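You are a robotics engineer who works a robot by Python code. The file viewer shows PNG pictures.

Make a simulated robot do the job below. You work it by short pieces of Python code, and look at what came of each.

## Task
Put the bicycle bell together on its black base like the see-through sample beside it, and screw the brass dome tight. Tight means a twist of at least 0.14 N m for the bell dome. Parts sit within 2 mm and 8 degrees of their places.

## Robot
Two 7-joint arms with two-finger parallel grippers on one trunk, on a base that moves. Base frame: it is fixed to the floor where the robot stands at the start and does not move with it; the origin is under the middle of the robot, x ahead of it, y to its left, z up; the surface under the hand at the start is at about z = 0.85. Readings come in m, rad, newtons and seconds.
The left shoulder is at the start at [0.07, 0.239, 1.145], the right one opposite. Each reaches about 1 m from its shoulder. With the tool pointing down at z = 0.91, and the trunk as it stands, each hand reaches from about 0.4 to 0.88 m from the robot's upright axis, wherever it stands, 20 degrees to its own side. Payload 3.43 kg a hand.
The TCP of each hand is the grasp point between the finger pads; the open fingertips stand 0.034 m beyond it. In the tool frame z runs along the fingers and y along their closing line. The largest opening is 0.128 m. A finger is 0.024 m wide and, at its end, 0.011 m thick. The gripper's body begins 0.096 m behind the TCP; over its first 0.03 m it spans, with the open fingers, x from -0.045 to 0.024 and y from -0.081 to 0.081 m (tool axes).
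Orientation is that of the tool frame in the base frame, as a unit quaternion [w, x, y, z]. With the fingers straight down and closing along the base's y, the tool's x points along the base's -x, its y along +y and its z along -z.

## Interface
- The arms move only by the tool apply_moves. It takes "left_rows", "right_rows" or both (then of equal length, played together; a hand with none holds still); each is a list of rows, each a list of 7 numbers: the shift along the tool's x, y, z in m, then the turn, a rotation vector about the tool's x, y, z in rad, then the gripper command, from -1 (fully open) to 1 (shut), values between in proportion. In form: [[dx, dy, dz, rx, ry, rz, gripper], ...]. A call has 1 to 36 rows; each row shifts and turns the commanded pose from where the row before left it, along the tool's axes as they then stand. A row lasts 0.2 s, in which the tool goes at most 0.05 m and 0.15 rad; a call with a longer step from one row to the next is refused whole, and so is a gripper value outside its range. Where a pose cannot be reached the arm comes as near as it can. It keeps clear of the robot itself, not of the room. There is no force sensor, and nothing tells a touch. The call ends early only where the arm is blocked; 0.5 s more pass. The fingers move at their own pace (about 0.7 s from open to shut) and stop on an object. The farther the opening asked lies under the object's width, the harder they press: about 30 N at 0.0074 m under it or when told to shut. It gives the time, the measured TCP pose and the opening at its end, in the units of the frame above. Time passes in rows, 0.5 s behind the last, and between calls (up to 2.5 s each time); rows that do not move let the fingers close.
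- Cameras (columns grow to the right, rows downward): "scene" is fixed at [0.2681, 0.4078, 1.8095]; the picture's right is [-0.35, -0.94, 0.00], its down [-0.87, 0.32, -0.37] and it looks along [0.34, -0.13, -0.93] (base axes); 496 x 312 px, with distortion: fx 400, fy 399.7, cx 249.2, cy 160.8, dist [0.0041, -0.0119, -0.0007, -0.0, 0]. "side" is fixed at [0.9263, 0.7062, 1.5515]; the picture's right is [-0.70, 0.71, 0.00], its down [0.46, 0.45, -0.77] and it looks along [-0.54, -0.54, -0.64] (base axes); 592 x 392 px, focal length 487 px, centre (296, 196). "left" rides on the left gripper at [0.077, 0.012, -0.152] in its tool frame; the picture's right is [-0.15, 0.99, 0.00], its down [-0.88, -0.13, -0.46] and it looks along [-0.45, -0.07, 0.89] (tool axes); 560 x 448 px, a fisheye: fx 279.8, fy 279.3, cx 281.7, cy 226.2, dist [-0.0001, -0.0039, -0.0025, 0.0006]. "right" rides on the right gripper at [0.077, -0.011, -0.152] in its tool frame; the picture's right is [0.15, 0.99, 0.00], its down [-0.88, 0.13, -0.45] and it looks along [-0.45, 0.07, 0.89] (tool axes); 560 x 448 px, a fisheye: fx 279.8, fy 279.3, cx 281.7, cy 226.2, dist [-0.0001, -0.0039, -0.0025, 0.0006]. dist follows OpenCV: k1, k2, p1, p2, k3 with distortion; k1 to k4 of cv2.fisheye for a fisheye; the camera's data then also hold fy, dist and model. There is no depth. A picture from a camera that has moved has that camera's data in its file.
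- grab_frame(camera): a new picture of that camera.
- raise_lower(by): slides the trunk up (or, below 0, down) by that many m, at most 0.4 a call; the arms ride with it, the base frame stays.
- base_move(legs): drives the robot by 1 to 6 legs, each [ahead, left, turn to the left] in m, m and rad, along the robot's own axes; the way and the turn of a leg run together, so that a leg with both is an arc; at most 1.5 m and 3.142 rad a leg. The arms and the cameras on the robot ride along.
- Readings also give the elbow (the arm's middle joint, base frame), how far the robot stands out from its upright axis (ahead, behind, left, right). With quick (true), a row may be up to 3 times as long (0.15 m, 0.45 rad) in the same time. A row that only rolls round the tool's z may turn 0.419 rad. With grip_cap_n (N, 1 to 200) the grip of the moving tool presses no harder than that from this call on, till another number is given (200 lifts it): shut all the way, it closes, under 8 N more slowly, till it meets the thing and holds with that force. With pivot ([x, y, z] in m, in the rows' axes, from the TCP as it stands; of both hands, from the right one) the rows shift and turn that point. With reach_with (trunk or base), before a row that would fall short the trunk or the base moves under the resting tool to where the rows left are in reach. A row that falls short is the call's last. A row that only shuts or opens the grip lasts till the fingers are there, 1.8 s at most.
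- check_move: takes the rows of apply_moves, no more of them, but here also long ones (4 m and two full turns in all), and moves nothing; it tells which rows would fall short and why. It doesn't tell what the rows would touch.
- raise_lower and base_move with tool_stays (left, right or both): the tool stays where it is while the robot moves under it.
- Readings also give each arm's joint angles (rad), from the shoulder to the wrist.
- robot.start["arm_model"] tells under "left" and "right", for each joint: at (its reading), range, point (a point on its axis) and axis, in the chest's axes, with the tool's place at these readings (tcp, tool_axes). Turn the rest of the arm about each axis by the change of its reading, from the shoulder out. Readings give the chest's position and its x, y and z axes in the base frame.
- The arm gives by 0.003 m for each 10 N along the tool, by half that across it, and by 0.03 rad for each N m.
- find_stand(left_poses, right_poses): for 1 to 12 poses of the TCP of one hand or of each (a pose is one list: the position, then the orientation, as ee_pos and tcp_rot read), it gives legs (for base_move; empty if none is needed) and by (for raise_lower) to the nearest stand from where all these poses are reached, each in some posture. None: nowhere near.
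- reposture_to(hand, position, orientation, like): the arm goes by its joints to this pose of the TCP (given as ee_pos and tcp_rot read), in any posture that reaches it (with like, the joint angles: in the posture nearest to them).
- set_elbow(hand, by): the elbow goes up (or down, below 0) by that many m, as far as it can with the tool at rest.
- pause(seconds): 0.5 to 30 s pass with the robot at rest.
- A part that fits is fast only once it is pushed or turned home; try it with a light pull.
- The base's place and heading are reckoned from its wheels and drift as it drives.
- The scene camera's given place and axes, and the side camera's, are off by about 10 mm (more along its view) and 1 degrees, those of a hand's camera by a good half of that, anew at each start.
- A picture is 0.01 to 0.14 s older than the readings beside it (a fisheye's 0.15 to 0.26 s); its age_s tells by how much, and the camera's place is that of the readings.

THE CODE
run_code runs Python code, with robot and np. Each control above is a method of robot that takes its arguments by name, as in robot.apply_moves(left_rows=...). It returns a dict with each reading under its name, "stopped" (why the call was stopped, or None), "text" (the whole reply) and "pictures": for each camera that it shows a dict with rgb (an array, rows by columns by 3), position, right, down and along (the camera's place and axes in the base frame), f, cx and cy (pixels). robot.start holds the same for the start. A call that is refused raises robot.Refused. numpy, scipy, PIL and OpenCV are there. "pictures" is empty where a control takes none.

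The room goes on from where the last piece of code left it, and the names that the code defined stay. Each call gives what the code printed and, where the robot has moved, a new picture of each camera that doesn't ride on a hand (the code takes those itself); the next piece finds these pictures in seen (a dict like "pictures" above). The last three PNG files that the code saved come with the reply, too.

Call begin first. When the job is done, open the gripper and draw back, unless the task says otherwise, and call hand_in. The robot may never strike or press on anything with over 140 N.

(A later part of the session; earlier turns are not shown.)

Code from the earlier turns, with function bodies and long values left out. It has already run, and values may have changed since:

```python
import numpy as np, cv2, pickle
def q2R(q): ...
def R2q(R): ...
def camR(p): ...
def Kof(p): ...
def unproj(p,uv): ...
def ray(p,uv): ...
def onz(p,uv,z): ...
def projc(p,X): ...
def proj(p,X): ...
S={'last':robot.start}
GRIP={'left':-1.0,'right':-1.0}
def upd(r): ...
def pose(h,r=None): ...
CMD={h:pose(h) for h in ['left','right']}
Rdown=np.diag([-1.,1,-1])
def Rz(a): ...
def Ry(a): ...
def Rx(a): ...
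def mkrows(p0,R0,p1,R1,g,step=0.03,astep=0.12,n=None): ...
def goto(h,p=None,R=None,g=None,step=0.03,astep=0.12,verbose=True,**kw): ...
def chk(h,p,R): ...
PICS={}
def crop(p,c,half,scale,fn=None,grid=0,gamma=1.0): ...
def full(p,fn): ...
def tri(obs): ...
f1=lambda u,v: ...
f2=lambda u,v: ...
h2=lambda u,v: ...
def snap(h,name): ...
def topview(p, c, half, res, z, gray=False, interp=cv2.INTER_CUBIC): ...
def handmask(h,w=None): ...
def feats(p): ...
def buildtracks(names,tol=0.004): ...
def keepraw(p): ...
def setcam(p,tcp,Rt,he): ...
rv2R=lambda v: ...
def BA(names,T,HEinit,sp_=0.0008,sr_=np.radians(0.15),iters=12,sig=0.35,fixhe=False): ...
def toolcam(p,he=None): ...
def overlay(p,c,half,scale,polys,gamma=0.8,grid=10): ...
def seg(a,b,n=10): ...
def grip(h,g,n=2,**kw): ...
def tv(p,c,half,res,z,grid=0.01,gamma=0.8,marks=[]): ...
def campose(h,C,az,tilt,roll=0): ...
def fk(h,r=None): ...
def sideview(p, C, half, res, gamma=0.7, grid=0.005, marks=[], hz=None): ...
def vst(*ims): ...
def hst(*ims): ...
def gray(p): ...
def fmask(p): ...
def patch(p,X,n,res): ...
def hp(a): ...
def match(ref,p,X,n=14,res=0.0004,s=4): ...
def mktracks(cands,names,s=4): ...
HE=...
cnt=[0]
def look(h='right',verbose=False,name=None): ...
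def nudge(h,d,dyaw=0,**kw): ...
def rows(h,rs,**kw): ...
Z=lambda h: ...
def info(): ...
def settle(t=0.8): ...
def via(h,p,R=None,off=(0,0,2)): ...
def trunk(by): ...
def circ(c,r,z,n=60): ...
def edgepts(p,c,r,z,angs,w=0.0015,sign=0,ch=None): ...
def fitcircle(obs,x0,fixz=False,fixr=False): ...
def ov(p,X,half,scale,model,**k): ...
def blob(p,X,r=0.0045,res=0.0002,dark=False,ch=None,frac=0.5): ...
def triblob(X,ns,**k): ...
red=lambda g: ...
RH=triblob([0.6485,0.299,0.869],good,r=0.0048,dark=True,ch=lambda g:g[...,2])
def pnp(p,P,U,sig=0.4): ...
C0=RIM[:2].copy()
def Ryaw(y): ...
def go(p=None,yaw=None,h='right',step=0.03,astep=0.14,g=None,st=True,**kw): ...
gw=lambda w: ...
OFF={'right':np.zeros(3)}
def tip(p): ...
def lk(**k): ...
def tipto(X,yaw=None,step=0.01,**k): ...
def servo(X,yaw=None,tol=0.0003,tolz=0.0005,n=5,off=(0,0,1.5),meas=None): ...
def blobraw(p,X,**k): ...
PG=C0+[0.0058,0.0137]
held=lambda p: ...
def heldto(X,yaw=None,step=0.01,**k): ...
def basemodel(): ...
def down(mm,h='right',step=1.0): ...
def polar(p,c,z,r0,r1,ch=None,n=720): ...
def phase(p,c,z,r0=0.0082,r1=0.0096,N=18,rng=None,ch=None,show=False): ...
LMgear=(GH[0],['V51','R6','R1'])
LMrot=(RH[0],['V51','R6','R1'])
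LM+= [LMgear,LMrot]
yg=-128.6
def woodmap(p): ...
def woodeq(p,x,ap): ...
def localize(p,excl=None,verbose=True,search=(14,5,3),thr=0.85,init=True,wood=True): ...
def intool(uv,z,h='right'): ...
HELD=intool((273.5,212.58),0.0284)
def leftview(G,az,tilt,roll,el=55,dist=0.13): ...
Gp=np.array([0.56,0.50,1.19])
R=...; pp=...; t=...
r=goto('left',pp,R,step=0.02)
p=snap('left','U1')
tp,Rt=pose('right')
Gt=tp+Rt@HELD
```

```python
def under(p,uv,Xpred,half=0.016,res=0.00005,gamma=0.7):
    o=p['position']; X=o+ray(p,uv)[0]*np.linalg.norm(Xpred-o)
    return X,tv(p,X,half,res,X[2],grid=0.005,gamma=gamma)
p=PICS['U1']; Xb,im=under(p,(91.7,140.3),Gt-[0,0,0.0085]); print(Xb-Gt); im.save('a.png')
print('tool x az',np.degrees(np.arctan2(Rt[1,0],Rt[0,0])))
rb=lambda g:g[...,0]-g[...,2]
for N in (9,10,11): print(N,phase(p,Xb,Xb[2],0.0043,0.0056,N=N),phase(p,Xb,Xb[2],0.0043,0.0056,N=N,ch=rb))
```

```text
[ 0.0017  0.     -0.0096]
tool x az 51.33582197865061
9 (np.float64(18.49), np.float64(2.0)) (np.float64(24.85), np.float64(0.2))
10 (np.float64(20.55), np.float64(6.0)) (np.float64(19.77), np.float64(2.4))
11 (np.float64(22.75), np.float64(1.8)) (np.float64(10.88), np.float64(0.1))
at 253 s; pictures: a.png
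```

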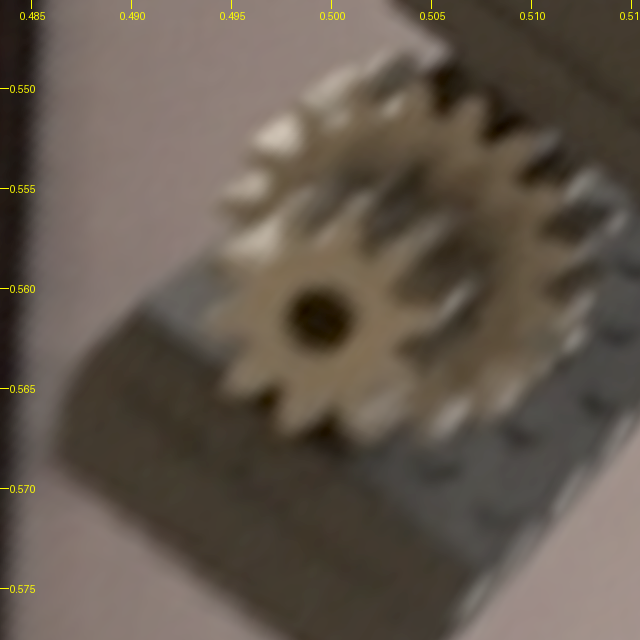

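```python
go(CMD['right'][0]+[0,-0.17,0.0],step=0.02)
go([0.698,0.29,1.0]); 
heldto([0.698,0.2888,0.880],step=0.02); p=lk(); print(held(p)*1e3)
heldto([0.698,0.2888,0.8705],step=0.003); p=lk(); print(held(p)*1e3)
for i in range(3):
    if held(p)[2]<0.8691: break
    down(max(0.7,(held(p)[2]-0.8688)*1e3)); p=lk(); print(held(p)*1e3)
GRIP['right']=gw(0.030); rows('right',[Z('right')]*2); settle()
go(CMD['right'][0]+[0,0,0.015],step=0.004); go(None,-68.6); p=lk(verbose=True)
Gc=onz(p,blobraw(p,[0.698,0.2888,0.8688],r=0.004,dark=True),0.8688); print(Gc,phase(p,Gc,0.8688))
crop(p,(275,200),40,10,'a.png',grid=10)
```

```text
V89 true [700.47 291.19 906.42] true-cmd [ 0.04 -1.66 -0.87] [ 0.41 -0.14 -0.11] w 0.0191
    tip [699.86 291.2  874.32]
[698.9086 289.2865 878.0043]
V90 true [699.86 291.38 899.22] true-cmd [ 0.28 -1.19 -0.55] [ 0.39 -0.13 -0.11] w 0.0191
    tip [699.25 291.38 867.12]
[698.2993 289.4675 870.8043]
V91 true [699.3  290.19 897.44] true-cmd [-0.28 -2.38 -0.33] [ 0.41 -0.14 -0.1 ] w 0.0191
    tip [698.69 290.2  865.33]
[697.7438 288.2814 869.0191]
loc n=14 nw=22353 med=0.54 tcp [699.75 291.4  913.19] d mm [-0.2  0.1  0.1] deg [ 0.02 -0.04  0.06] sd [0.02 0.05 0.02]
V92 true [699.75 291.4  913.19] true-cmd [ 0.17 -1.17  0.43] [0.09 0.07 0.04] w 0.03
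    tip [699.56 290.75 881.09]
[0.6978 0.2881 0.8688] (np.float64(11.38), np.float64(5.9))
at 271 s; pictures: scene, side, a.png
```

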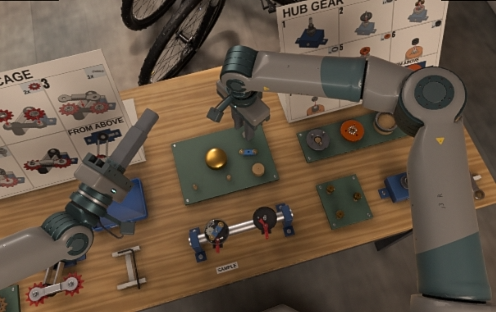

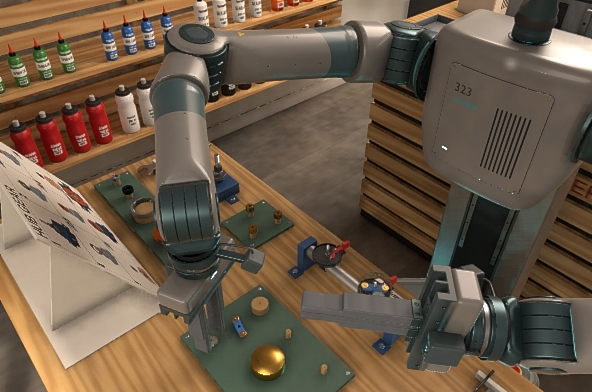

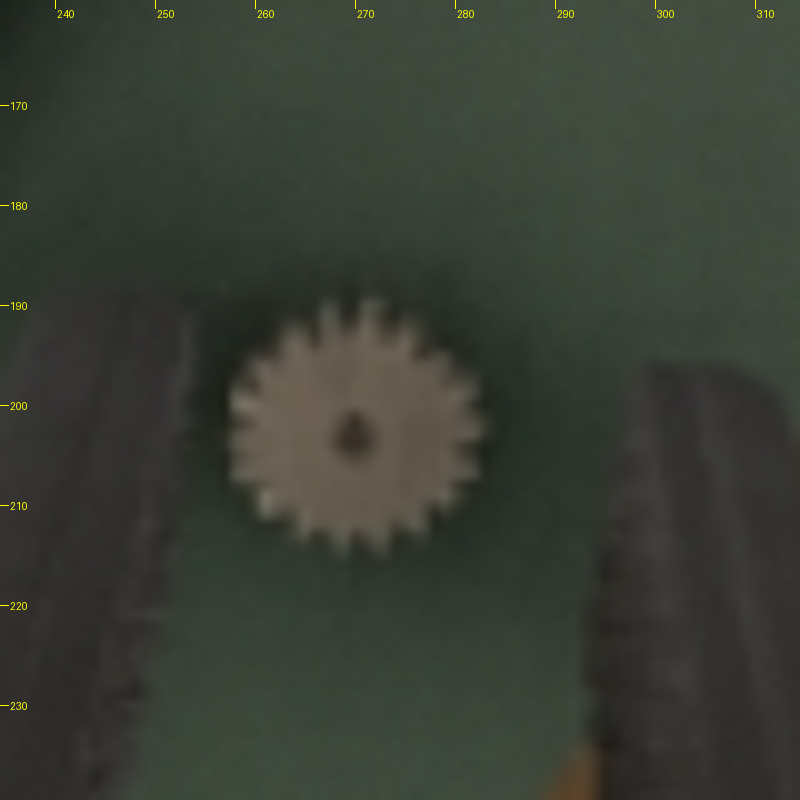

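```python
yg=-68.6; ux=Ryaw(yg)[:,0]; G2=np.r_[Gc[:2],0.8648]+0.002*ux
tipto(G2+[0,0,0.007],step=0.004); p=lk()
tipto(G2,step=0.003); p=lk(); print(G2*1e3)
p=servo(G2,tol=0.0005,tolz=0.0004,n=3); a=p
ua=blobraw(a,Gc,r=0.004,dark=True); ha=a['T'][1].T@(onz(a,ua,0.8688)-a['T'][0]); print(ua,ha*1e3)
GRIP['right']=1; r=rows('right',[Z('right')],grip_cap_n=7); settle(1.5)
p=lk(name='held3'); ub=blobraw(p,Gc,r=0.004,dark=True); hb=p['T'][1].T@(onz(p,ub,0.8688)-p['T'][0]); print(ub,hb*1e3,phase(p,onz(p,ub,0.8688),0.8688))
HELD=intool(ub,(ha[2]+hb[2])/2); print(HELD*1e3)
go(CMD['right'][0]+[0,0,0.008],step=0.002); go(CMD['right'][0]+[0,0,0.09],step=0.02)
p=lk(); print(blobraw(p,held(p),r=0.004,dark=True))
hst(crop('held3',(274,210),24,12,grid=10,gamma=0.7),crop(p,(274,210),24,12,grid=10,gamma=0.7)).save('a.png')
```

```text
V93 true [696.95 291.14 904.11] true-cmd [-0.11 -0.67  0.63] [0.09 0.08 0.02] w 0.03
    tip [696.75 290.48 872.01]
V94 true [696.66 289.79 897.24] true-cmd [-0.69 -1.53  0.97] [0.09 0.08 0.03] w 0.03
    tip [696.46 289.13 865.14]
[697.0791 289.9389 864.8   ]
V95 true [697.16 290.98 896.65] true-cmd [-0.62 -0.9   0.62] [0.08 0.08 0.03] w 0.03
    tip [696.96 290.32 864.55]
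servo err mm [ 0.12 -0.38  0.25]
[275.8541 212.791 ] [-2.349   1.6991 27.8479]
held3 true [697.34 291.06 896.83] true-cmd [-0.44 -0.82  0.8 ] [0.01 0.25 0.02] w 0.019
    tip [697.04 290.36 864.73]
[268.7488 211.7228] [-2.3087 -3.3785 28.0412] (np.float64(12.15), np.float64(1.6))
[-2.2657 -3.3802 27.9446]
V97 true [696.7  290.16 995.16] true-cmd [-1.08 -1.72  1.14] [0.03 0.26 0.02] w 0.019
    tip [696.41 289.48 963.06]
[267.9602 209.9522]
at 284 s; pictures: scene, side, a.png
```

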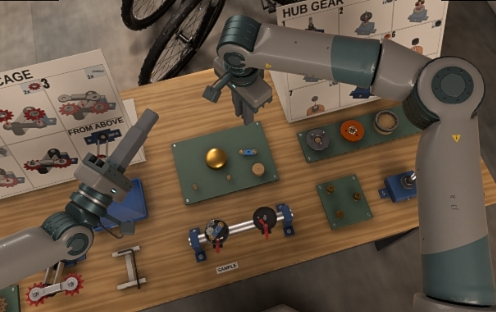

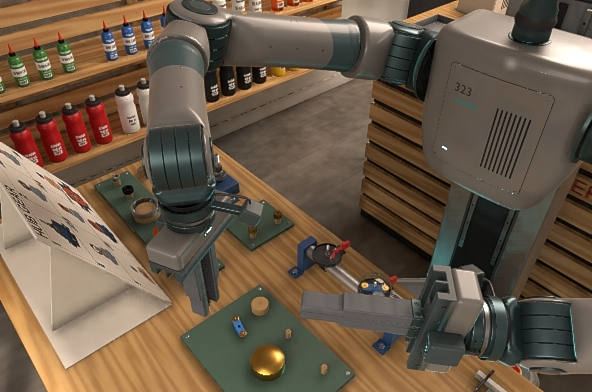

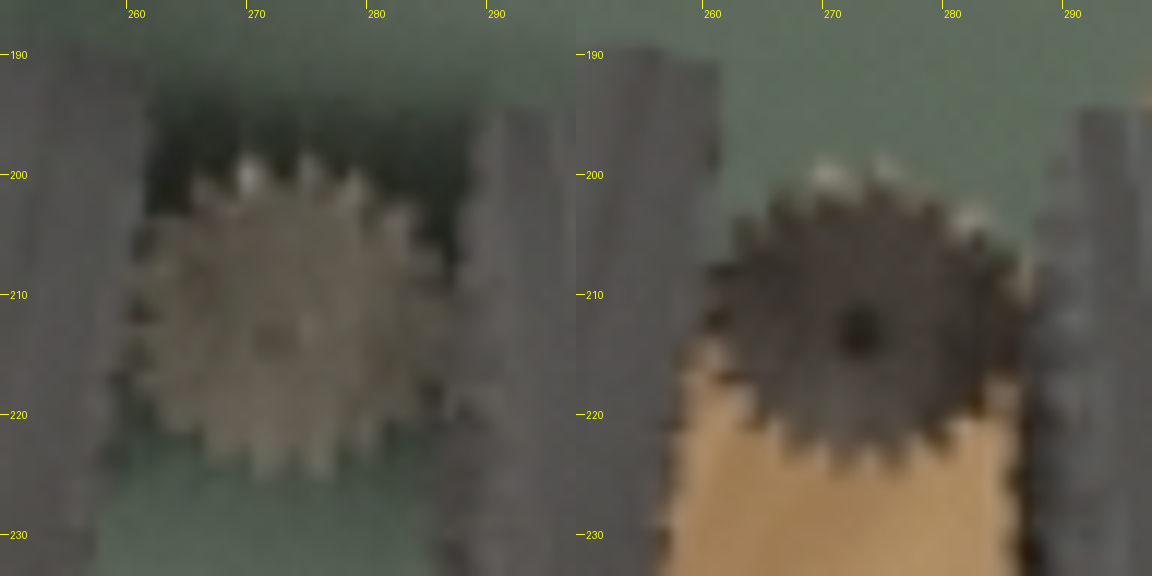

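```python
HELD=intool((273.3,212.9),0.02795); print(HELD*1e3)
PG=PG-[0.0001,0.0001]
r=heldto(np.r_[PG,0.985],-120.4,step=0.02); print(r['right_joint angles']); p=lk(verbose=True); PICS['hov2']=p
heldto(np.r_[PG,0.960]); p=lk(verbose=True); print(held(p)*1e3,PG*1e3)
for q in (PICS['hov2'],p):
    u=blobraw(q,held(q),r=0.0035,dark=True); print(u,phase(q,held(q),held(q)[2]))
hst(ov('hov2',np.r_[PG,0.94],36,9,basemodel(),gamma=0.6),ov(p,np.r_[PG,0.94],36,9,basemodel()+[(circ(held(p),0.01,held(p)[2]),'magenta'),(circ(held(p),0.0017,held(p)[2]),'magenta')],gamma=0.6)).save('b.png')
```

```text
[-2.7291 -0.0754 27.95  ]
[2.07, 0.466, -1.824, 2.162, -1.211, 1.321, 0.548]
loc n=41 nw=27613 med=0.16 tcp [ 470.46  341.75 1011.46] d mm [ 0.3  0.6 -0.5] deg [ 0.12  0.06 -0.06] sd [0.03 0.05 0.04]
V98 true [ 470.46  341.75 1011.46] true-cmd [-0.47 -1.62 -0.35] [ 0.03 -0.09  0.26] w 0.019
    tip [469.87 341.45 979.36]
loc n=37 nw=25022 med=0.23 tcp [470.37 342.38 988.6 ] d mm [ 0.1 -0.1 -0.4] deg [ 0.04  0.02 -0.02] sd [0.02 0.05 0.04]
V99 true [470.37 342.38 988.6 ] true-cmd [ 0.04 -0.88  0.3 ] [ 0.02 -0.09  0.27] w 0.019
    tip [469.77 342.08 956.5 ]
[468.9712 340.0711 960.6511] [468.4107 339.3295]
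[273.3437 213.1256] (np.float64(19.55), np.float64(5.1))
[273.3718 213.1159] (np.float64(19.81), np.float64(3.7))
at 290 s; pictures: scene, side, b.png
```

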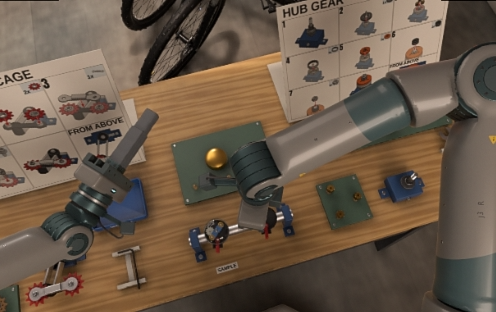

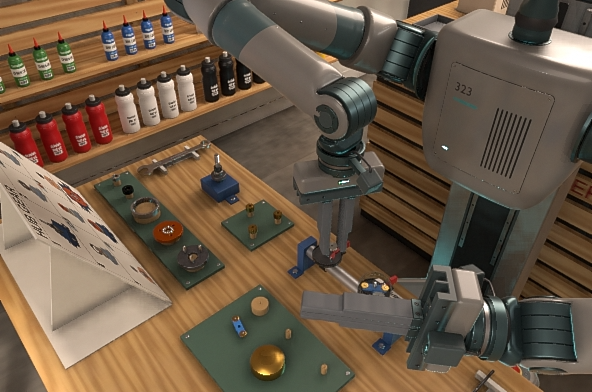

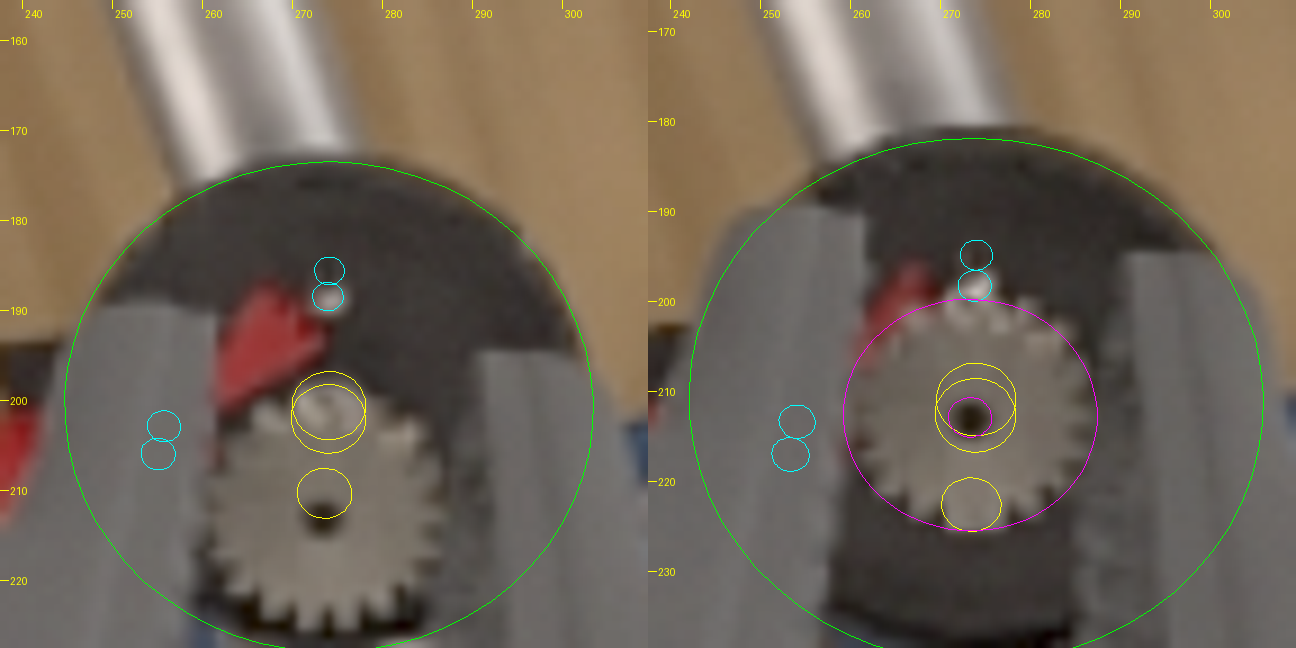

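```python
HELD=intool((273.36,213.1),0.02795); PG=np.array([0.4685,0.3391])
def hover(X,n=3,off=(0,0,1.5)):
    # average the landing offset over a few approaches
    offs=[]
    for i in range(n):
        if i==0: heldto(X,step=0.004)
        else:
            Rm=PICS['V%d'%cnt[0]]['T'][1]; via('right',np.array(X)-Rm@HELD-np.mean(offs,0),off=off)
        p=look(); offs.append(p['T'][0]-CMD['right'][0]); print('    held err',((held(p)-X)*1e3).round(2))
    OFF['right']=np.mean(offs,0); S['Rm']=p['T'][1]; print('OFF',OFF['right']*1e3); return p
def feed(X,step=0.001):
    go(np.array(X)-S['Rm']@HELD-OFF['right'],step=step); p=look(); print('    held err',((held(p)-X)*1e3).round(2),'z',round(held(p)[2]*1e3,2)); return p
p=hover(np.r_[PG,0.9425],4)
ov(p,np.r_[PG,0.94],30,12,basemodel(),gamma=0.6).save('a.png')
```

```text
V100 true [469.79 342.49 970.59] true-cmd [-0.14  0.03  0.44] [ 0.02 -0.09  0.28] w 0.019
    held err [-0.12  0.91  0.14]
V101 true [469.87 341.32 971.  ] true-cmd [-0.18 -0.22  0.99] [ 0.02 -0.09  0.27] w 0.019
    held err [-0.04 -0.25  0.54]
V102 true [469.6  341.35 970.21] true-cmd [-0.47 -0.31  0.48] [ 0.01 -0.09  0.27] w 0.019
    held err [-0.31 -0.23 -0.24]
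V103 true [470.04 341.   970.67] true-cmd [-0.13 -0.74  0.85] [ 0.04 -0.1   0.27] w 0.019
    held err [ 0.14 -0.56  0.21]
OFF [-0.2311 -0.3099  0.6886]
at 297 s; pictures: scene, side, a.png
```

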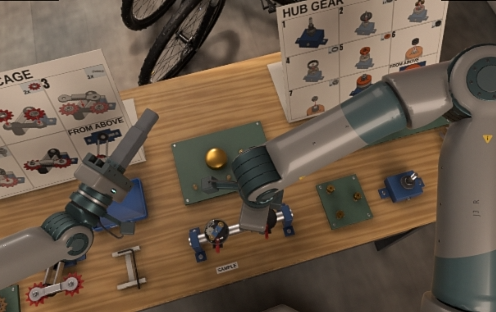

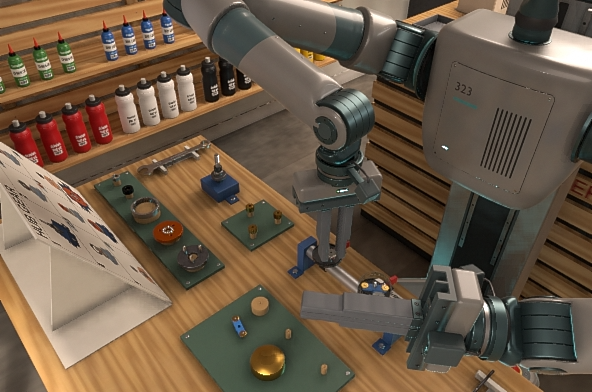

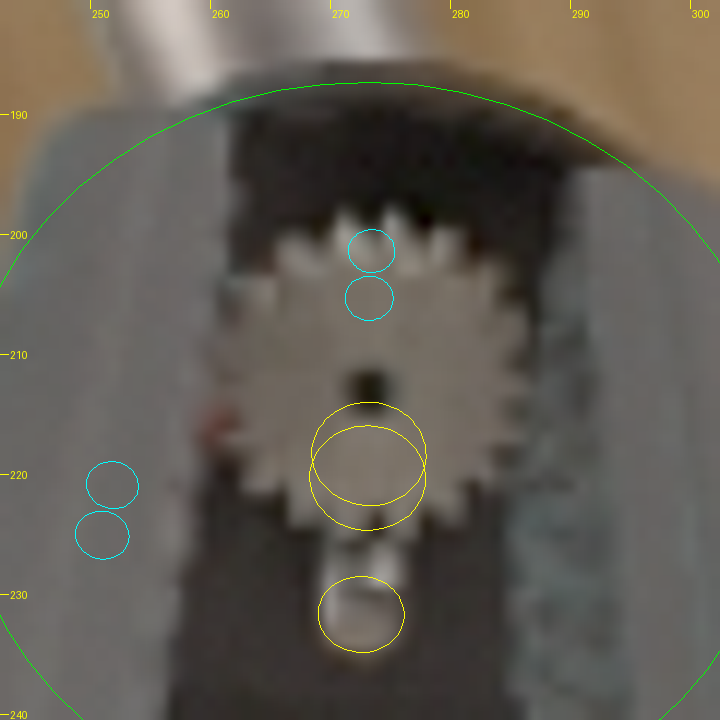

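```python
ims=[]
for z in [0.9398,0.9378,0.9355]:
    p=feed(np.r_[PG,z]); u=blobraw(p,held(p),r=0.0035,dark=True); print('    hole px',u); ims.append(crop(p,(273,213),22,9,grid=10,gamma=0.6))
    if held(p)[2]-z>0.001 or np.linalg.norm(u-[273.36,213.1])>0.6: break
hst(*ims).save('a.png')
```

```text
V104 true [470.45 340.65 967.58] true-cmd [ 0.32 -1.22  0.51] [-0.   -0.09  0.27] w 0.019
    held err [ 0.54 -0.94 -0.18] z 939.62
    hole px [273.4481 213.143 ]
V105 true [470.19 340.68 965.8 ] true-cmd [ 0.05 -1.19  0.73] [-0.   -0.09  0.27] w 0.019
    held err [ 0.27 -0.9   0.05] z 937.85
    hole px [273.4475 213.1558]
V106 true [469.79 341.08 962.94] true-cmd [-0.35 -0.79  0.17] [ 0.03 -0.11  0.26] w 0.019
    held err [-0.11 -0.48 -0.52] z 934.98
    hole px [273.4597 213.1459]
at 303 s; pictures: scene, side, a.png
```

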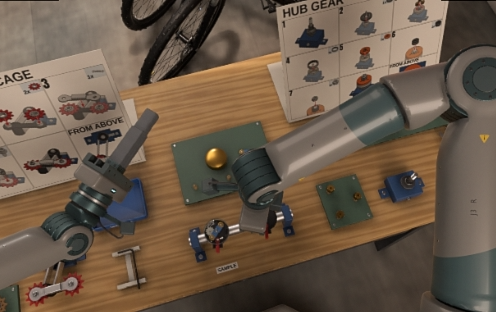

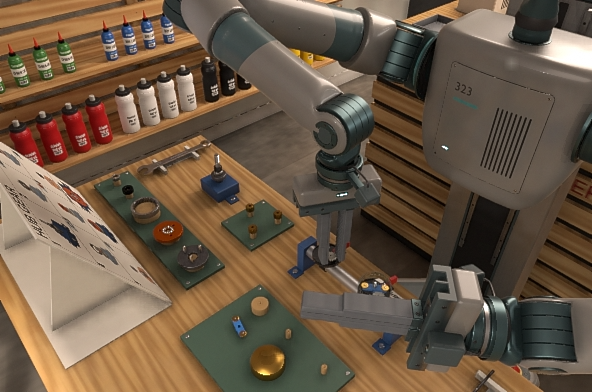

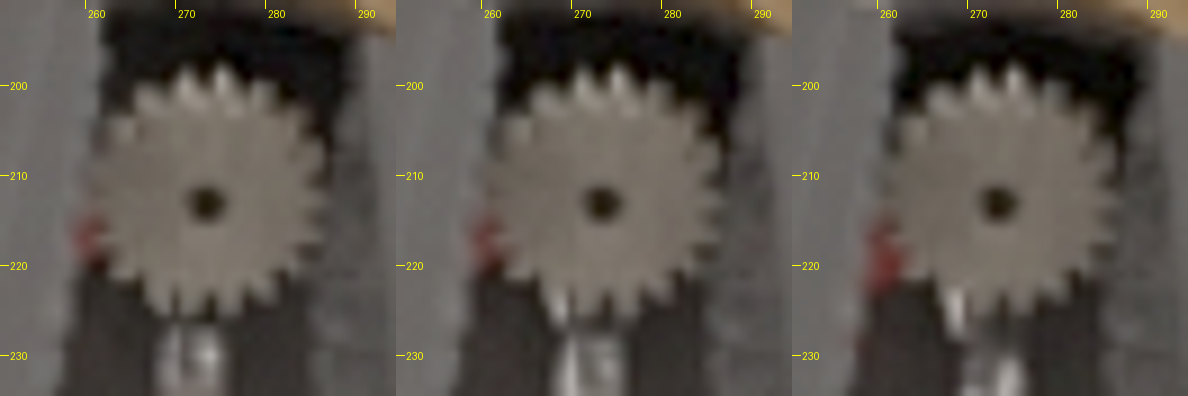

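```python
OFF['right']=np.array([-0.15,-0.65,0.55])*1e-3
ims=[]
for z in [0.9328,0.9312,0.9300]:
    p=feed(np.r_[PG,z]); u=blobraw(p,held(p),r=0.0035,dark=True); print('    hole px',u); ims.append(crop(p,(266,215),(40,26),8,grid=10,gamma=0.6))
    if held(p)[2]-z>0.001: break
hst(*ims[-2:]).save('a.png')
```

```text
V107 true [470.06 341.11 959.97] true-cmd [ 0.01 -1.1  -0.24] [ 0.04 -0.02  0.27] w 0.019
    held err [ 0.11 -0.45 -0.78] z 932.02
    hole px [273.3359 213.3167]
V108 true [469.99 341.58 958.23] true-cmd [-0.07 -0.64 -0.37] [-0.09 -0.04  0.26] w 0.019
    held err [ 0.06 -0.05 -0.92] z 930.28
    hole px [273.1047 213.47  ]
V109 true [469.97 341.65 957.76] true-cmd [-0.08 -0.56  0.35] [-0.17  0.03  0.14] w 0.019
    held err [-0.   -0.01 -0.19] z 929.81
    hole px [273.3215 213.1817]
at 308 s; pictures: scene, side, a.png
```

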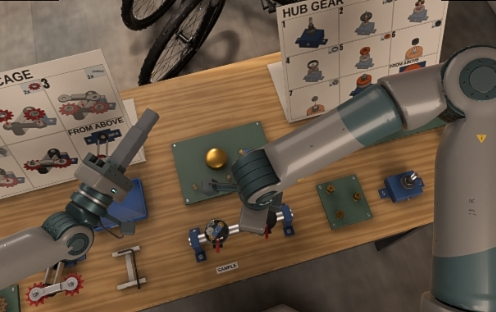

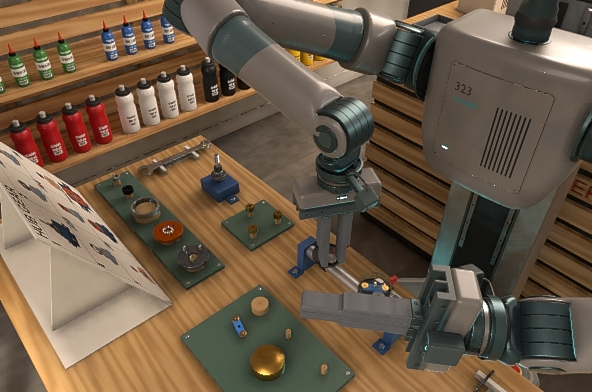

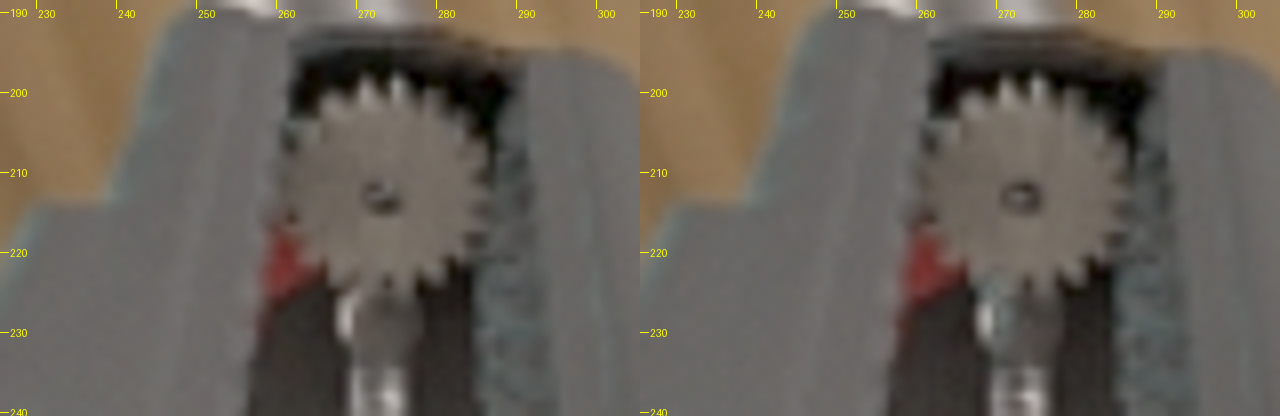

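```python
p=feed(np.r_[PG,0.9292])
go(CMD['right'][0]+[0,0,0.0011],step=0.001)
GRIP['right']=gw(0.025); rows('right',[Z('right')]*2); settle(); p=lk()
go(CMD['right'][0]+[0,0,0.025],step=0.003); go(CMD['right'][0]+[0,0,0.03],step=0.02)
go([0.535,0.33,1.01],0,g=gw(0.05)); go([0.535,0.33,0.90],step=0.02); p=lk(name='gear_top',verbose=True)
print(phase(p,PG,0.9298,show=True))
tv(p,(0.452,0.329),(0.04,0.032),0.00008,0.9298,grid=0.005,gamma=0.6,marks=[(PG,'lime'),(C0,'lime')]).save('a.png')
```

```text
V110 true [469.95 341.58 957.7 ] true-cmd [-0.1  -0.63  1.09] [-0.03  0.01 -0.15] w 0.019
    held err [-0.03 -0.    0.55] z 929.75
V111 true [471.03 342.83 957.66] true-cmd [ 0.97  0.62 -0.05] [ 0.04  0.1  -0.19] w 0.025
    tip [470.32 342.55 925.56]
loc n=58 nw=19408 med=0.15 tcp [535.24 331.11 899.71] d mm [-0.9 -0.  -1.2] deg [-0.03 -0.08 -0.02] sd [0.02 0.03 0.02]
gear_top true [535.24 331.11 899.71] true-cmd [ 0.24  1.11 -0.29] [-0.14 -0.05 -0.15] w 0.0498
    tip [535.87 330.63 867.61]
{14: np.float64(0.4), 15: np.float64(1.1), 16: np.float64(1.7), 17: np.float64(4.0), 18: np.float64(29.7), 19: np.float64(6.2), 20: np.float64(1.1), 21: np.float64(0.2), 22: np.float64(0.3)}
(np.float64(19.67), np.float64(29.7))
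at 324 s; pictures: scene, side, a.png
```

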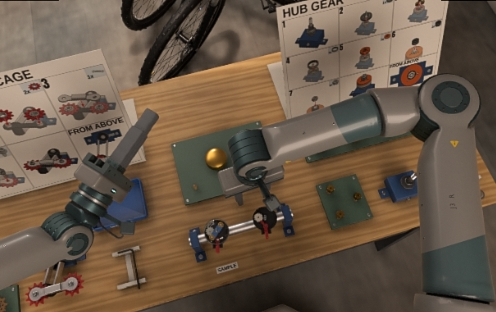

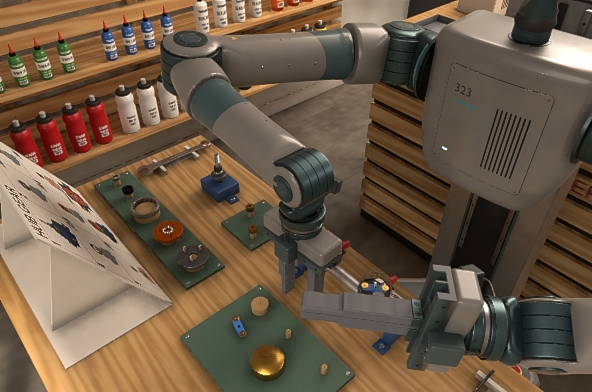

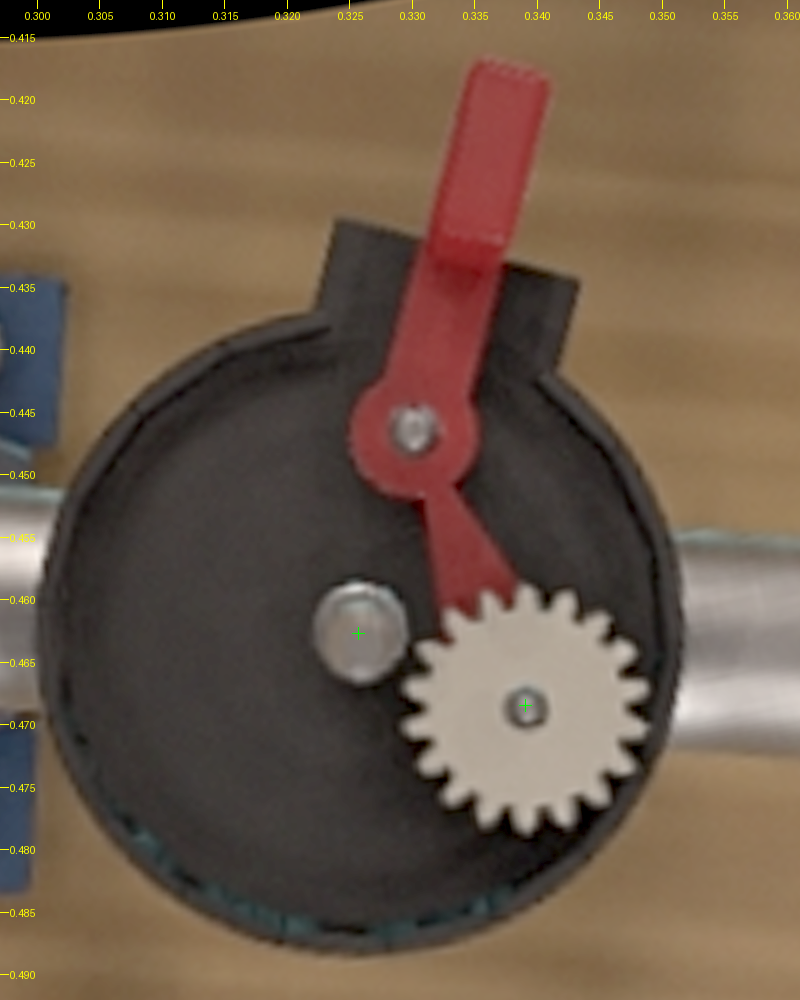

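```python
LM=[l for l in LM if l is not LMgear and l is not LMrot]
C1=np.array([0.46285,0.32587])
go([0.535,0.33,1.0],step=0.02); go([0.6486,0.2988,0.97],-107.8,g=gw(0.022)); go([0.6486,0.2988,0.915],step=0.02); p=lk(verbose=True)
blue=lambda g:g[...,2]
Rc=onz(p,blobraw(p,RH[0],r=0.0048,dark=True,ch=blue),0.8692); print(Rc)
def washers(p,c,az,z):
    out=[]
    for s in(1,-1):
        x=np.r_[np.array(c[:2])+s*0.0172*np.array([np.cos(np.radians(az)),np.sin(np.radians(az))]),0.0063,z]
        m=p.get('mask'); p['mask']=np.full((448,560),255,np.uint8)
        for it in range(3):
            uv=edgepts(p,x[:2],x[2],z,np.radians(np.arange(0,360,8)),w=0.0018,sign=-1,ch=lambda g:g[...,0]-g[...,2]); x,mm=fitcircle([(p,uv)],x,fixz=True); x[3]=z
        p['mask']=m if m is not None else fmask({k:v for k,v in p.items() if k!='mask'})
        out.append(x)
    d=out[0][:2]-out[1][:2]; print('washers r',[round(o[2]*1e3,2) for o in out],'mid',(out[0][:2]+out[1][:2])*500,'len',round(np.linalg.norm(d)*1e3,2),'az',round(np.degrees(np.arctan2(d[1],d[0])),2))
    return out
washers(PICS['V51'],RH[0],72,0.871); washers(PICS['R6'],RH[0],72,0.871); washers(p,RH[0],72,0.871); washers(PICS['R3'],[0.4696,0.4354],126,0.9357)
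tv(p,Rc,(0.018,0.028),0.00005,0.8692,grid=0.005).save('a.png')
```

```text
loc n=6 nw=19562 med=0.19 tcp [648.2  299.06 916.93] d mm [ 0.3 -0.6 -1.2] deg [ 0.13 -0.03 -0.06] sd [0.03 0.06 0.01]
V113 true [648.2  299.06 916.93] true-cmd [-0.4   0.26  1.93] [ 0.25  0.04 -0.03] w 0.023
    tip [647.61 298.75 884.83]
[0.6488 0.2991 0.8692]
washers r [np.float64(5.98), np.float64(5.85)] mid [648.3713 298.8097] len 33.01 az 71.41
washers r [np.float64(5.94), np.float64(5.84)] mid [648.6465 298.7273] len 32.87 az 71.34
washers r [np.float64(5.91), np.float64(6.05)] mid [648.8286 299.3788] len 32.86 az 71.84
washers r [np.float64(5.96), np.float64(5.96)] mid [469.7269 435.443 ] len 33.16 az 125.94
at 332 s; pictures: scene, side, a.png
```

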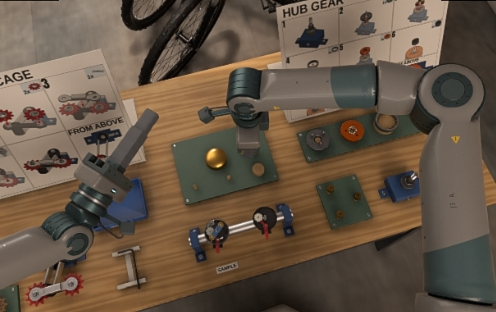

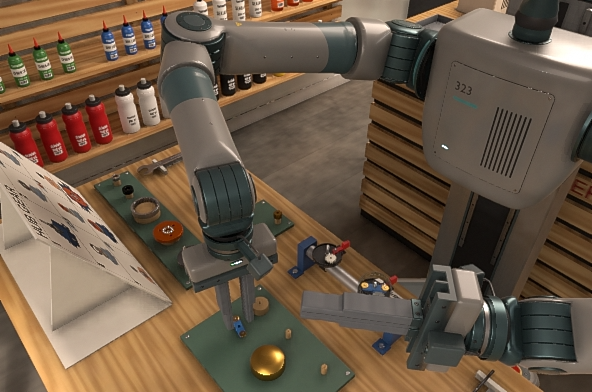

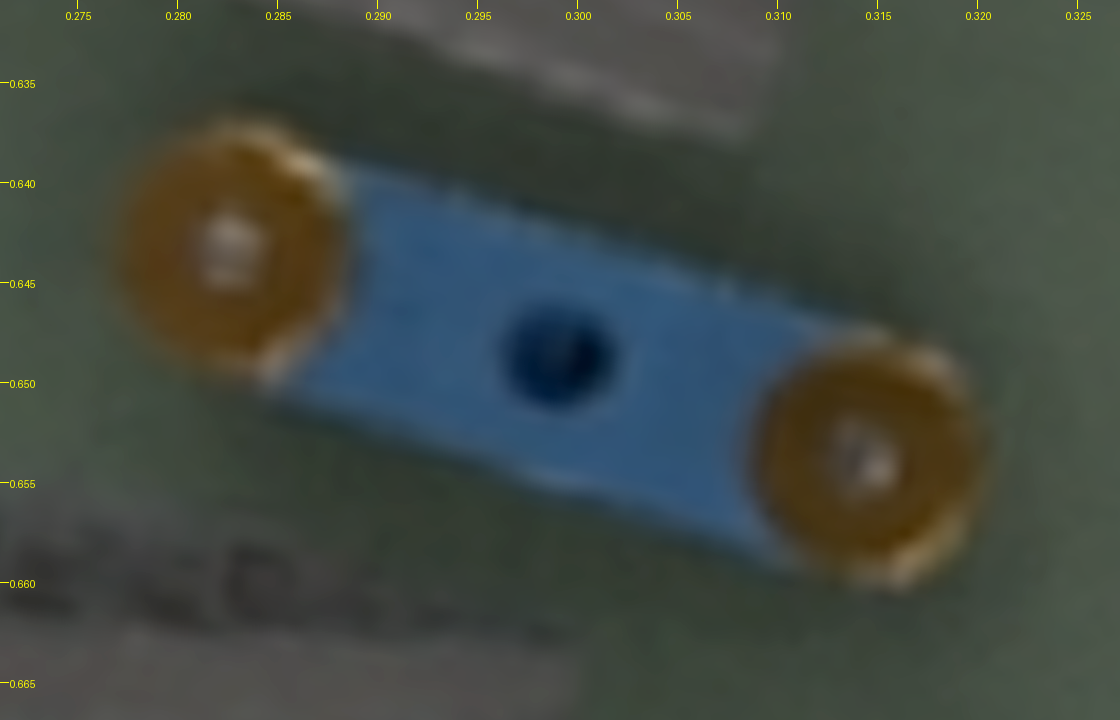

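```python
Rc=np.array([0.6487,0.2990,0.8692]); yg=-108.5; G3=np.r_[Rc[:2],0.8661]
tipto(G3+[0,0,0.008],yg,step=0.004); p=lk()
tipto(G3,step=0.003); p=lk(); print(G3*1e3)
p=servo(G3,tol=0.0005,tolz=0.0003,n=4); a=p
ua=blobraw(a,Rc,r=0.0048,dark=True,ch=blue); ha=a['T'][1].T@(onz(a,ua,0.8692)-a['T'][0]); print(ua,ha*1e3)
GRIP['right']=1; r=rows('right',[Z('right')],grip_cap_n=7); settle(1.5)
p=lk(name='held4'); ub=blobraw(p,Rc,r=0.0048,dark=True,ch=blue); hb=p['T'][1].T@(onz(p,ub,0.8692)-p['T'][0]); print(ub,hb*1e3)
hst(crop(a,(274,208),(26,38),10,grid=10,gamma=0.7),crop(p,(274,208),(26,38),10,grid=10,gamma=0.7)).save('a.png')
```

```text
V114 true [649.69 298.95 905.5 ] true-cmd [ 0.01 -0.23  1.23] [0.22 0.11 0.17] w 0.023
    tip [649.06 298.63 873.4 ]
V115 true [649.18 298.59 898.09] true-cmd [-0.08 -1.09  1.12] [0.21 0.11 0.17] w 0.023
    tip [648.55 298.26 865.99]
[648.7 299.  866.1]
V116 true [649.   299.26 898.22] true-cmd [-0.36 -0.94  1.18] [0.21 0.12 0.16] w 0.023
    tip [648.37 298.93 866.12]
servo err mm [ 0.33  0.07 -0.02]
[274.1305 209.506 ] [-0.5081  0.2042 29.0169]
held4 true [649.55 299.68 898.51] true-cmd [ 0.18 -0.51  1.47] [0.09 0.22 0.17] w 0.0114
    tip [648.85 299.29 866.41]
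[276.7816 210.8174] [-1.3784  2.2136 29.2999]
at 341 s; pictures: scene, side, a.png
```

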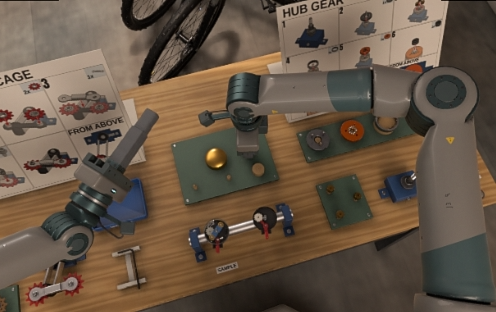

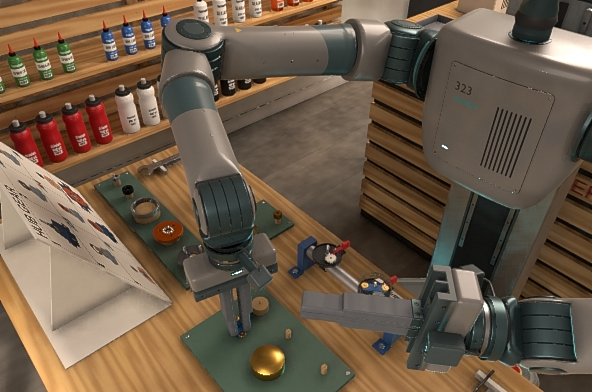

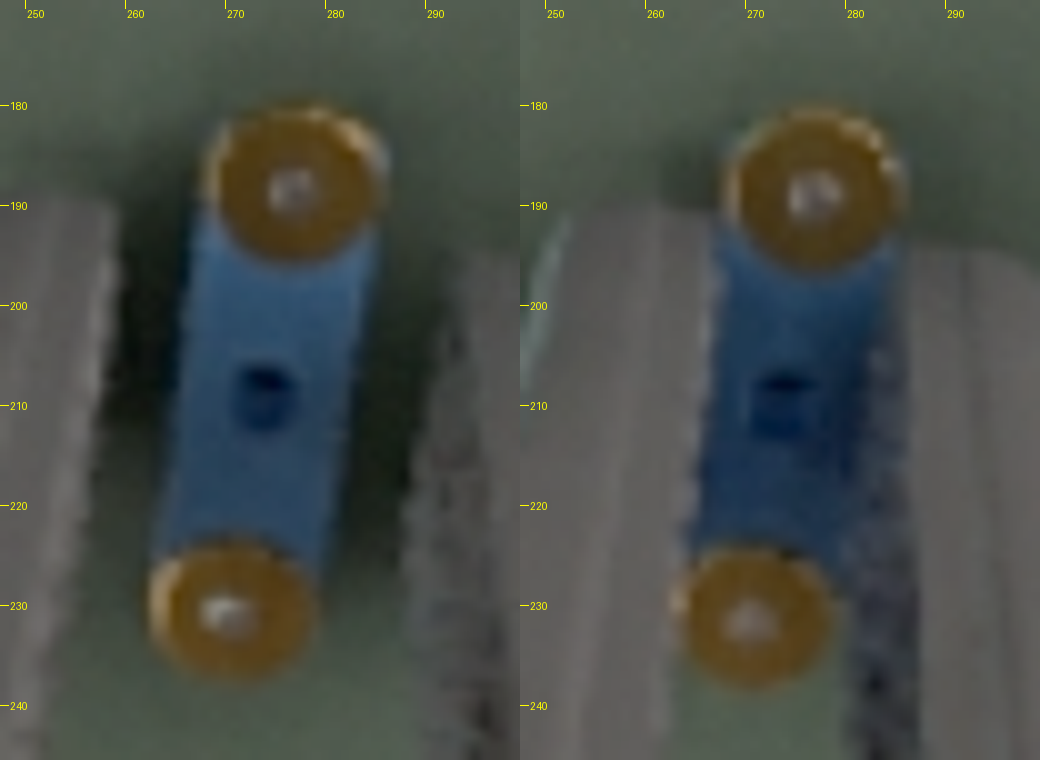

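```python
HELD=intool((274.0,209.9),0.02915); print(HELD*1e3)
go(CMD['right'][0]+[0,0,0.008],step=0.002); go(CMD['right'][0]+[0,0,0.06],step=0.015)
go([0.56,0.31,1.02],-128.6); go([0.56,0.33,1.22])
go(Gp-Ryaw(-128.6)@HELD+[0,-0.04,0.01],step=0.025)
go(Gp-Ryaw(-128.6)@HELD,step=0.01)
p=snap('left','U2'); keepraw(p); tp,Rt=pose('right'); Gt=tp+Rt@HELD
crop(p,proj(p,Gt)[0],55,9,'a.png',grid=10,gamma=0.7)
q=snap('right','held4b'); crop(q,(274,208),(26,38),10,'b.png',grid=10,gamma=0.7)
```

```text
[-0.881   0.1575 29.15  ]
at 355 s; pictures: scene, side, a.png, b.png
```

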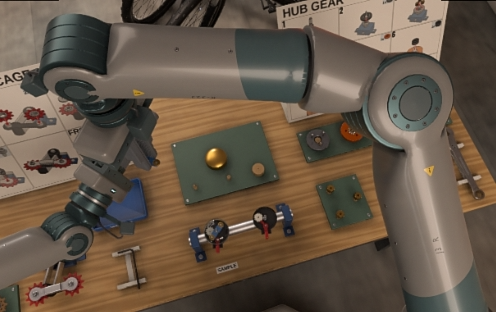

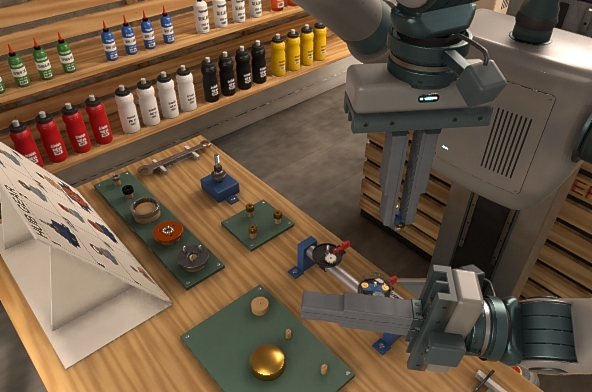

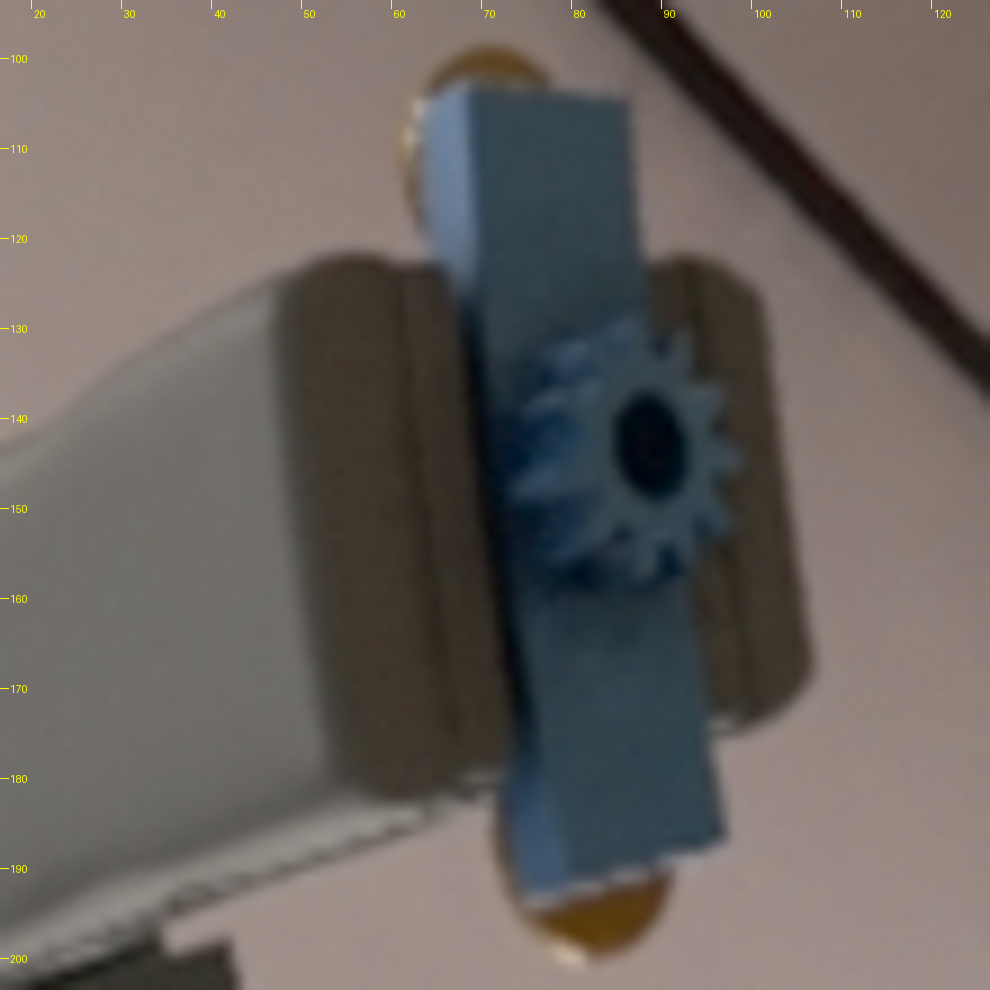

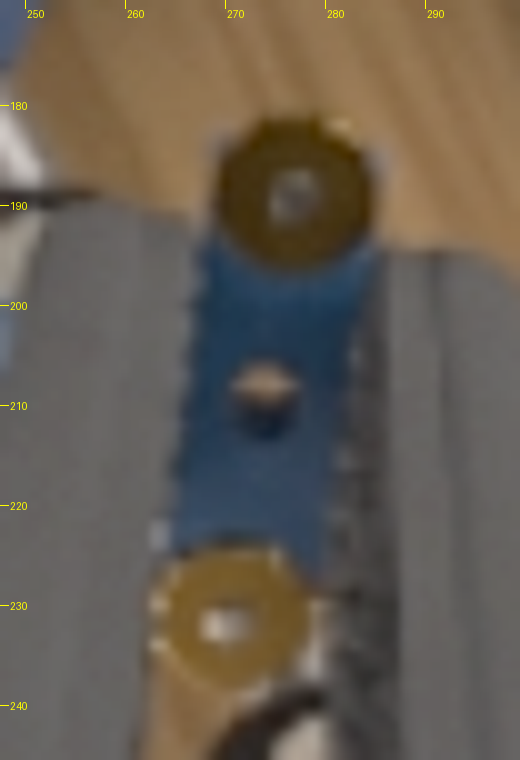

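```python
p=PICS['U2']; Xb,im=under(p,(88.9,142.9),Gt-[0,0,0.0087],half=0.022,res=0.00005,gamma=0.6); print(Xb-Gt); im.save('a.png')
print('tool x az',np.degrees(np.arctan2(Rt[1,0],Rt[0,0])))
for N in (9,10,11,12): print(N,phase(p,Xb,Xb[2],0.0046,0.0059,N=N),phase(p,Xb,Xb[2],0.0046,0.0059,N=N,ch=blue),phase(p,Xb,Xb[2],0.0046,0.0059,N=N,ch=blue,rng=[(-130,80)]))
```

```text
[ 0.001  -0.001  -0.0102]
tool x az 51.43884673017429
9 (np.float64(20.66), np.float64(1.0)) (np.float64(19.48), np.float64(1.4)) (np.float64(11.71), np.float64(3.3))
10 (np.float64(3.74), np.float64(0.9)) (np.float64(5.12), np.float64(1.8)) (np.float64(7.04), np.float64(5.1))
11 (np.float64(2.63), np.float64(3.3)) (np.float64(3.2), np.float64(3.6)) (np.float64(3.65), np.float64(5.8))
12 (np.float64(3.56), np.float64(0.9)) (np.float64(2.13), np.float64(1.2)) (np.float64(1.09), np.float64(4.5))
at 355 s; pictures: a.png
```

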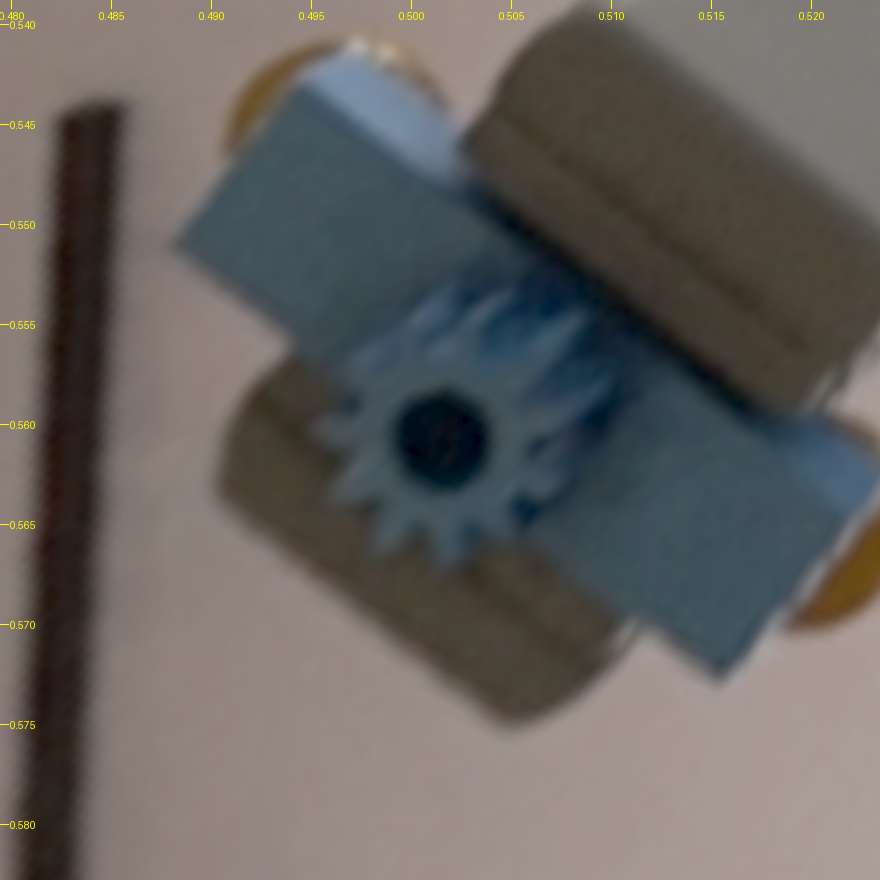

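```python
go(CMD['right'][0]+[0,-0.17,0.0],step=0.02)
go([0.50,0.32,1.05],-160)
print(heldto(np.r_[C1,0.99],-233.7,step=0.02,check=True))
r=heldto(np.r_[C1,0.99],-233.7,step=0.02); print(r['right_joint angles']); p=lk(verbose=True); PICS['hov3']=p
heldto(np.r_[C1,0.966]); p=lk(verbose=True); print(held(p)*1e3,C1*1e3)
for q in (PICS['hov3'],p):
    o=washers(q,held(q),306,held(q)[2]+0.0018); mid=np.r_[(o[0][:2]+o[1][:2])/2,held(q)[2]]; print('in tool',q['T'][1].T@(mid-q['T'][0])*1e3,HELD*1e3)
mod=lambda p:basemodel()+[(circ(held(p),0.0027,held(p)[2]),'magenta')]
C0=C1.copy()
hst(ov('hov3',np.r_[C1,0.955],36,9,mod(PICS['hov3']),gamma=0.6),ov(p,np.r_[C1,0.955],36,9,mod(p),gamma=0.6)).save('b.png')
```

```text
every row is in reach
[2.314, 0.428, -2.091, 2.196, -1.075, 1.094, 2.395]
loc n=30 nw=31744 med=0.28 tcp [ 461.87  324.52 1019.16] d mm [-0.6  0.2  1.8] deg [-0.12 -0.    0.29] sd [0.04 0.06 0.04]
V118 true [ 461.87  324.52 1019.16] true-cmd [-1.44 -1.25  1.47] [-0.15 -0.35  0.38] w 0.0114
    tip [462.03 325.16 987.05]
loc n=29 nw=28247 med=0.36 tcp [464.07 325.27 995.72] d mm [ 0.7  0.9 -0.1] deg [ 0.05 -0.07 -0.04] sd [0.04 0.07 0.04]
V119 true [464.07 325.27 995.72] true-cmd [-0.87 -1.23  2.04] [ 0.1  -0.34  0.03] w 0.0114
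    tip [464.23 326.05 963.62]
[463.5988 325.9391 966.5643] [462.85 325.87]
washers r [np.float64(5.83), np.float64(6.2)] mid [461.545  325.0112] len 33.5 az -52.3
in tool [-0.7587  0.069  29.151 ] [-0.881   0.1575 29.15  ]
washers r [np.float64(5.88), np.float64(6.2)] mid [463.618  325.7411] len 33.67 az -53.04
in tool [-0.7101  0.2594 29.1498] [-0.881   0.1575 29.15  ]
at 366 s; pictures: scene, side, b.png
```

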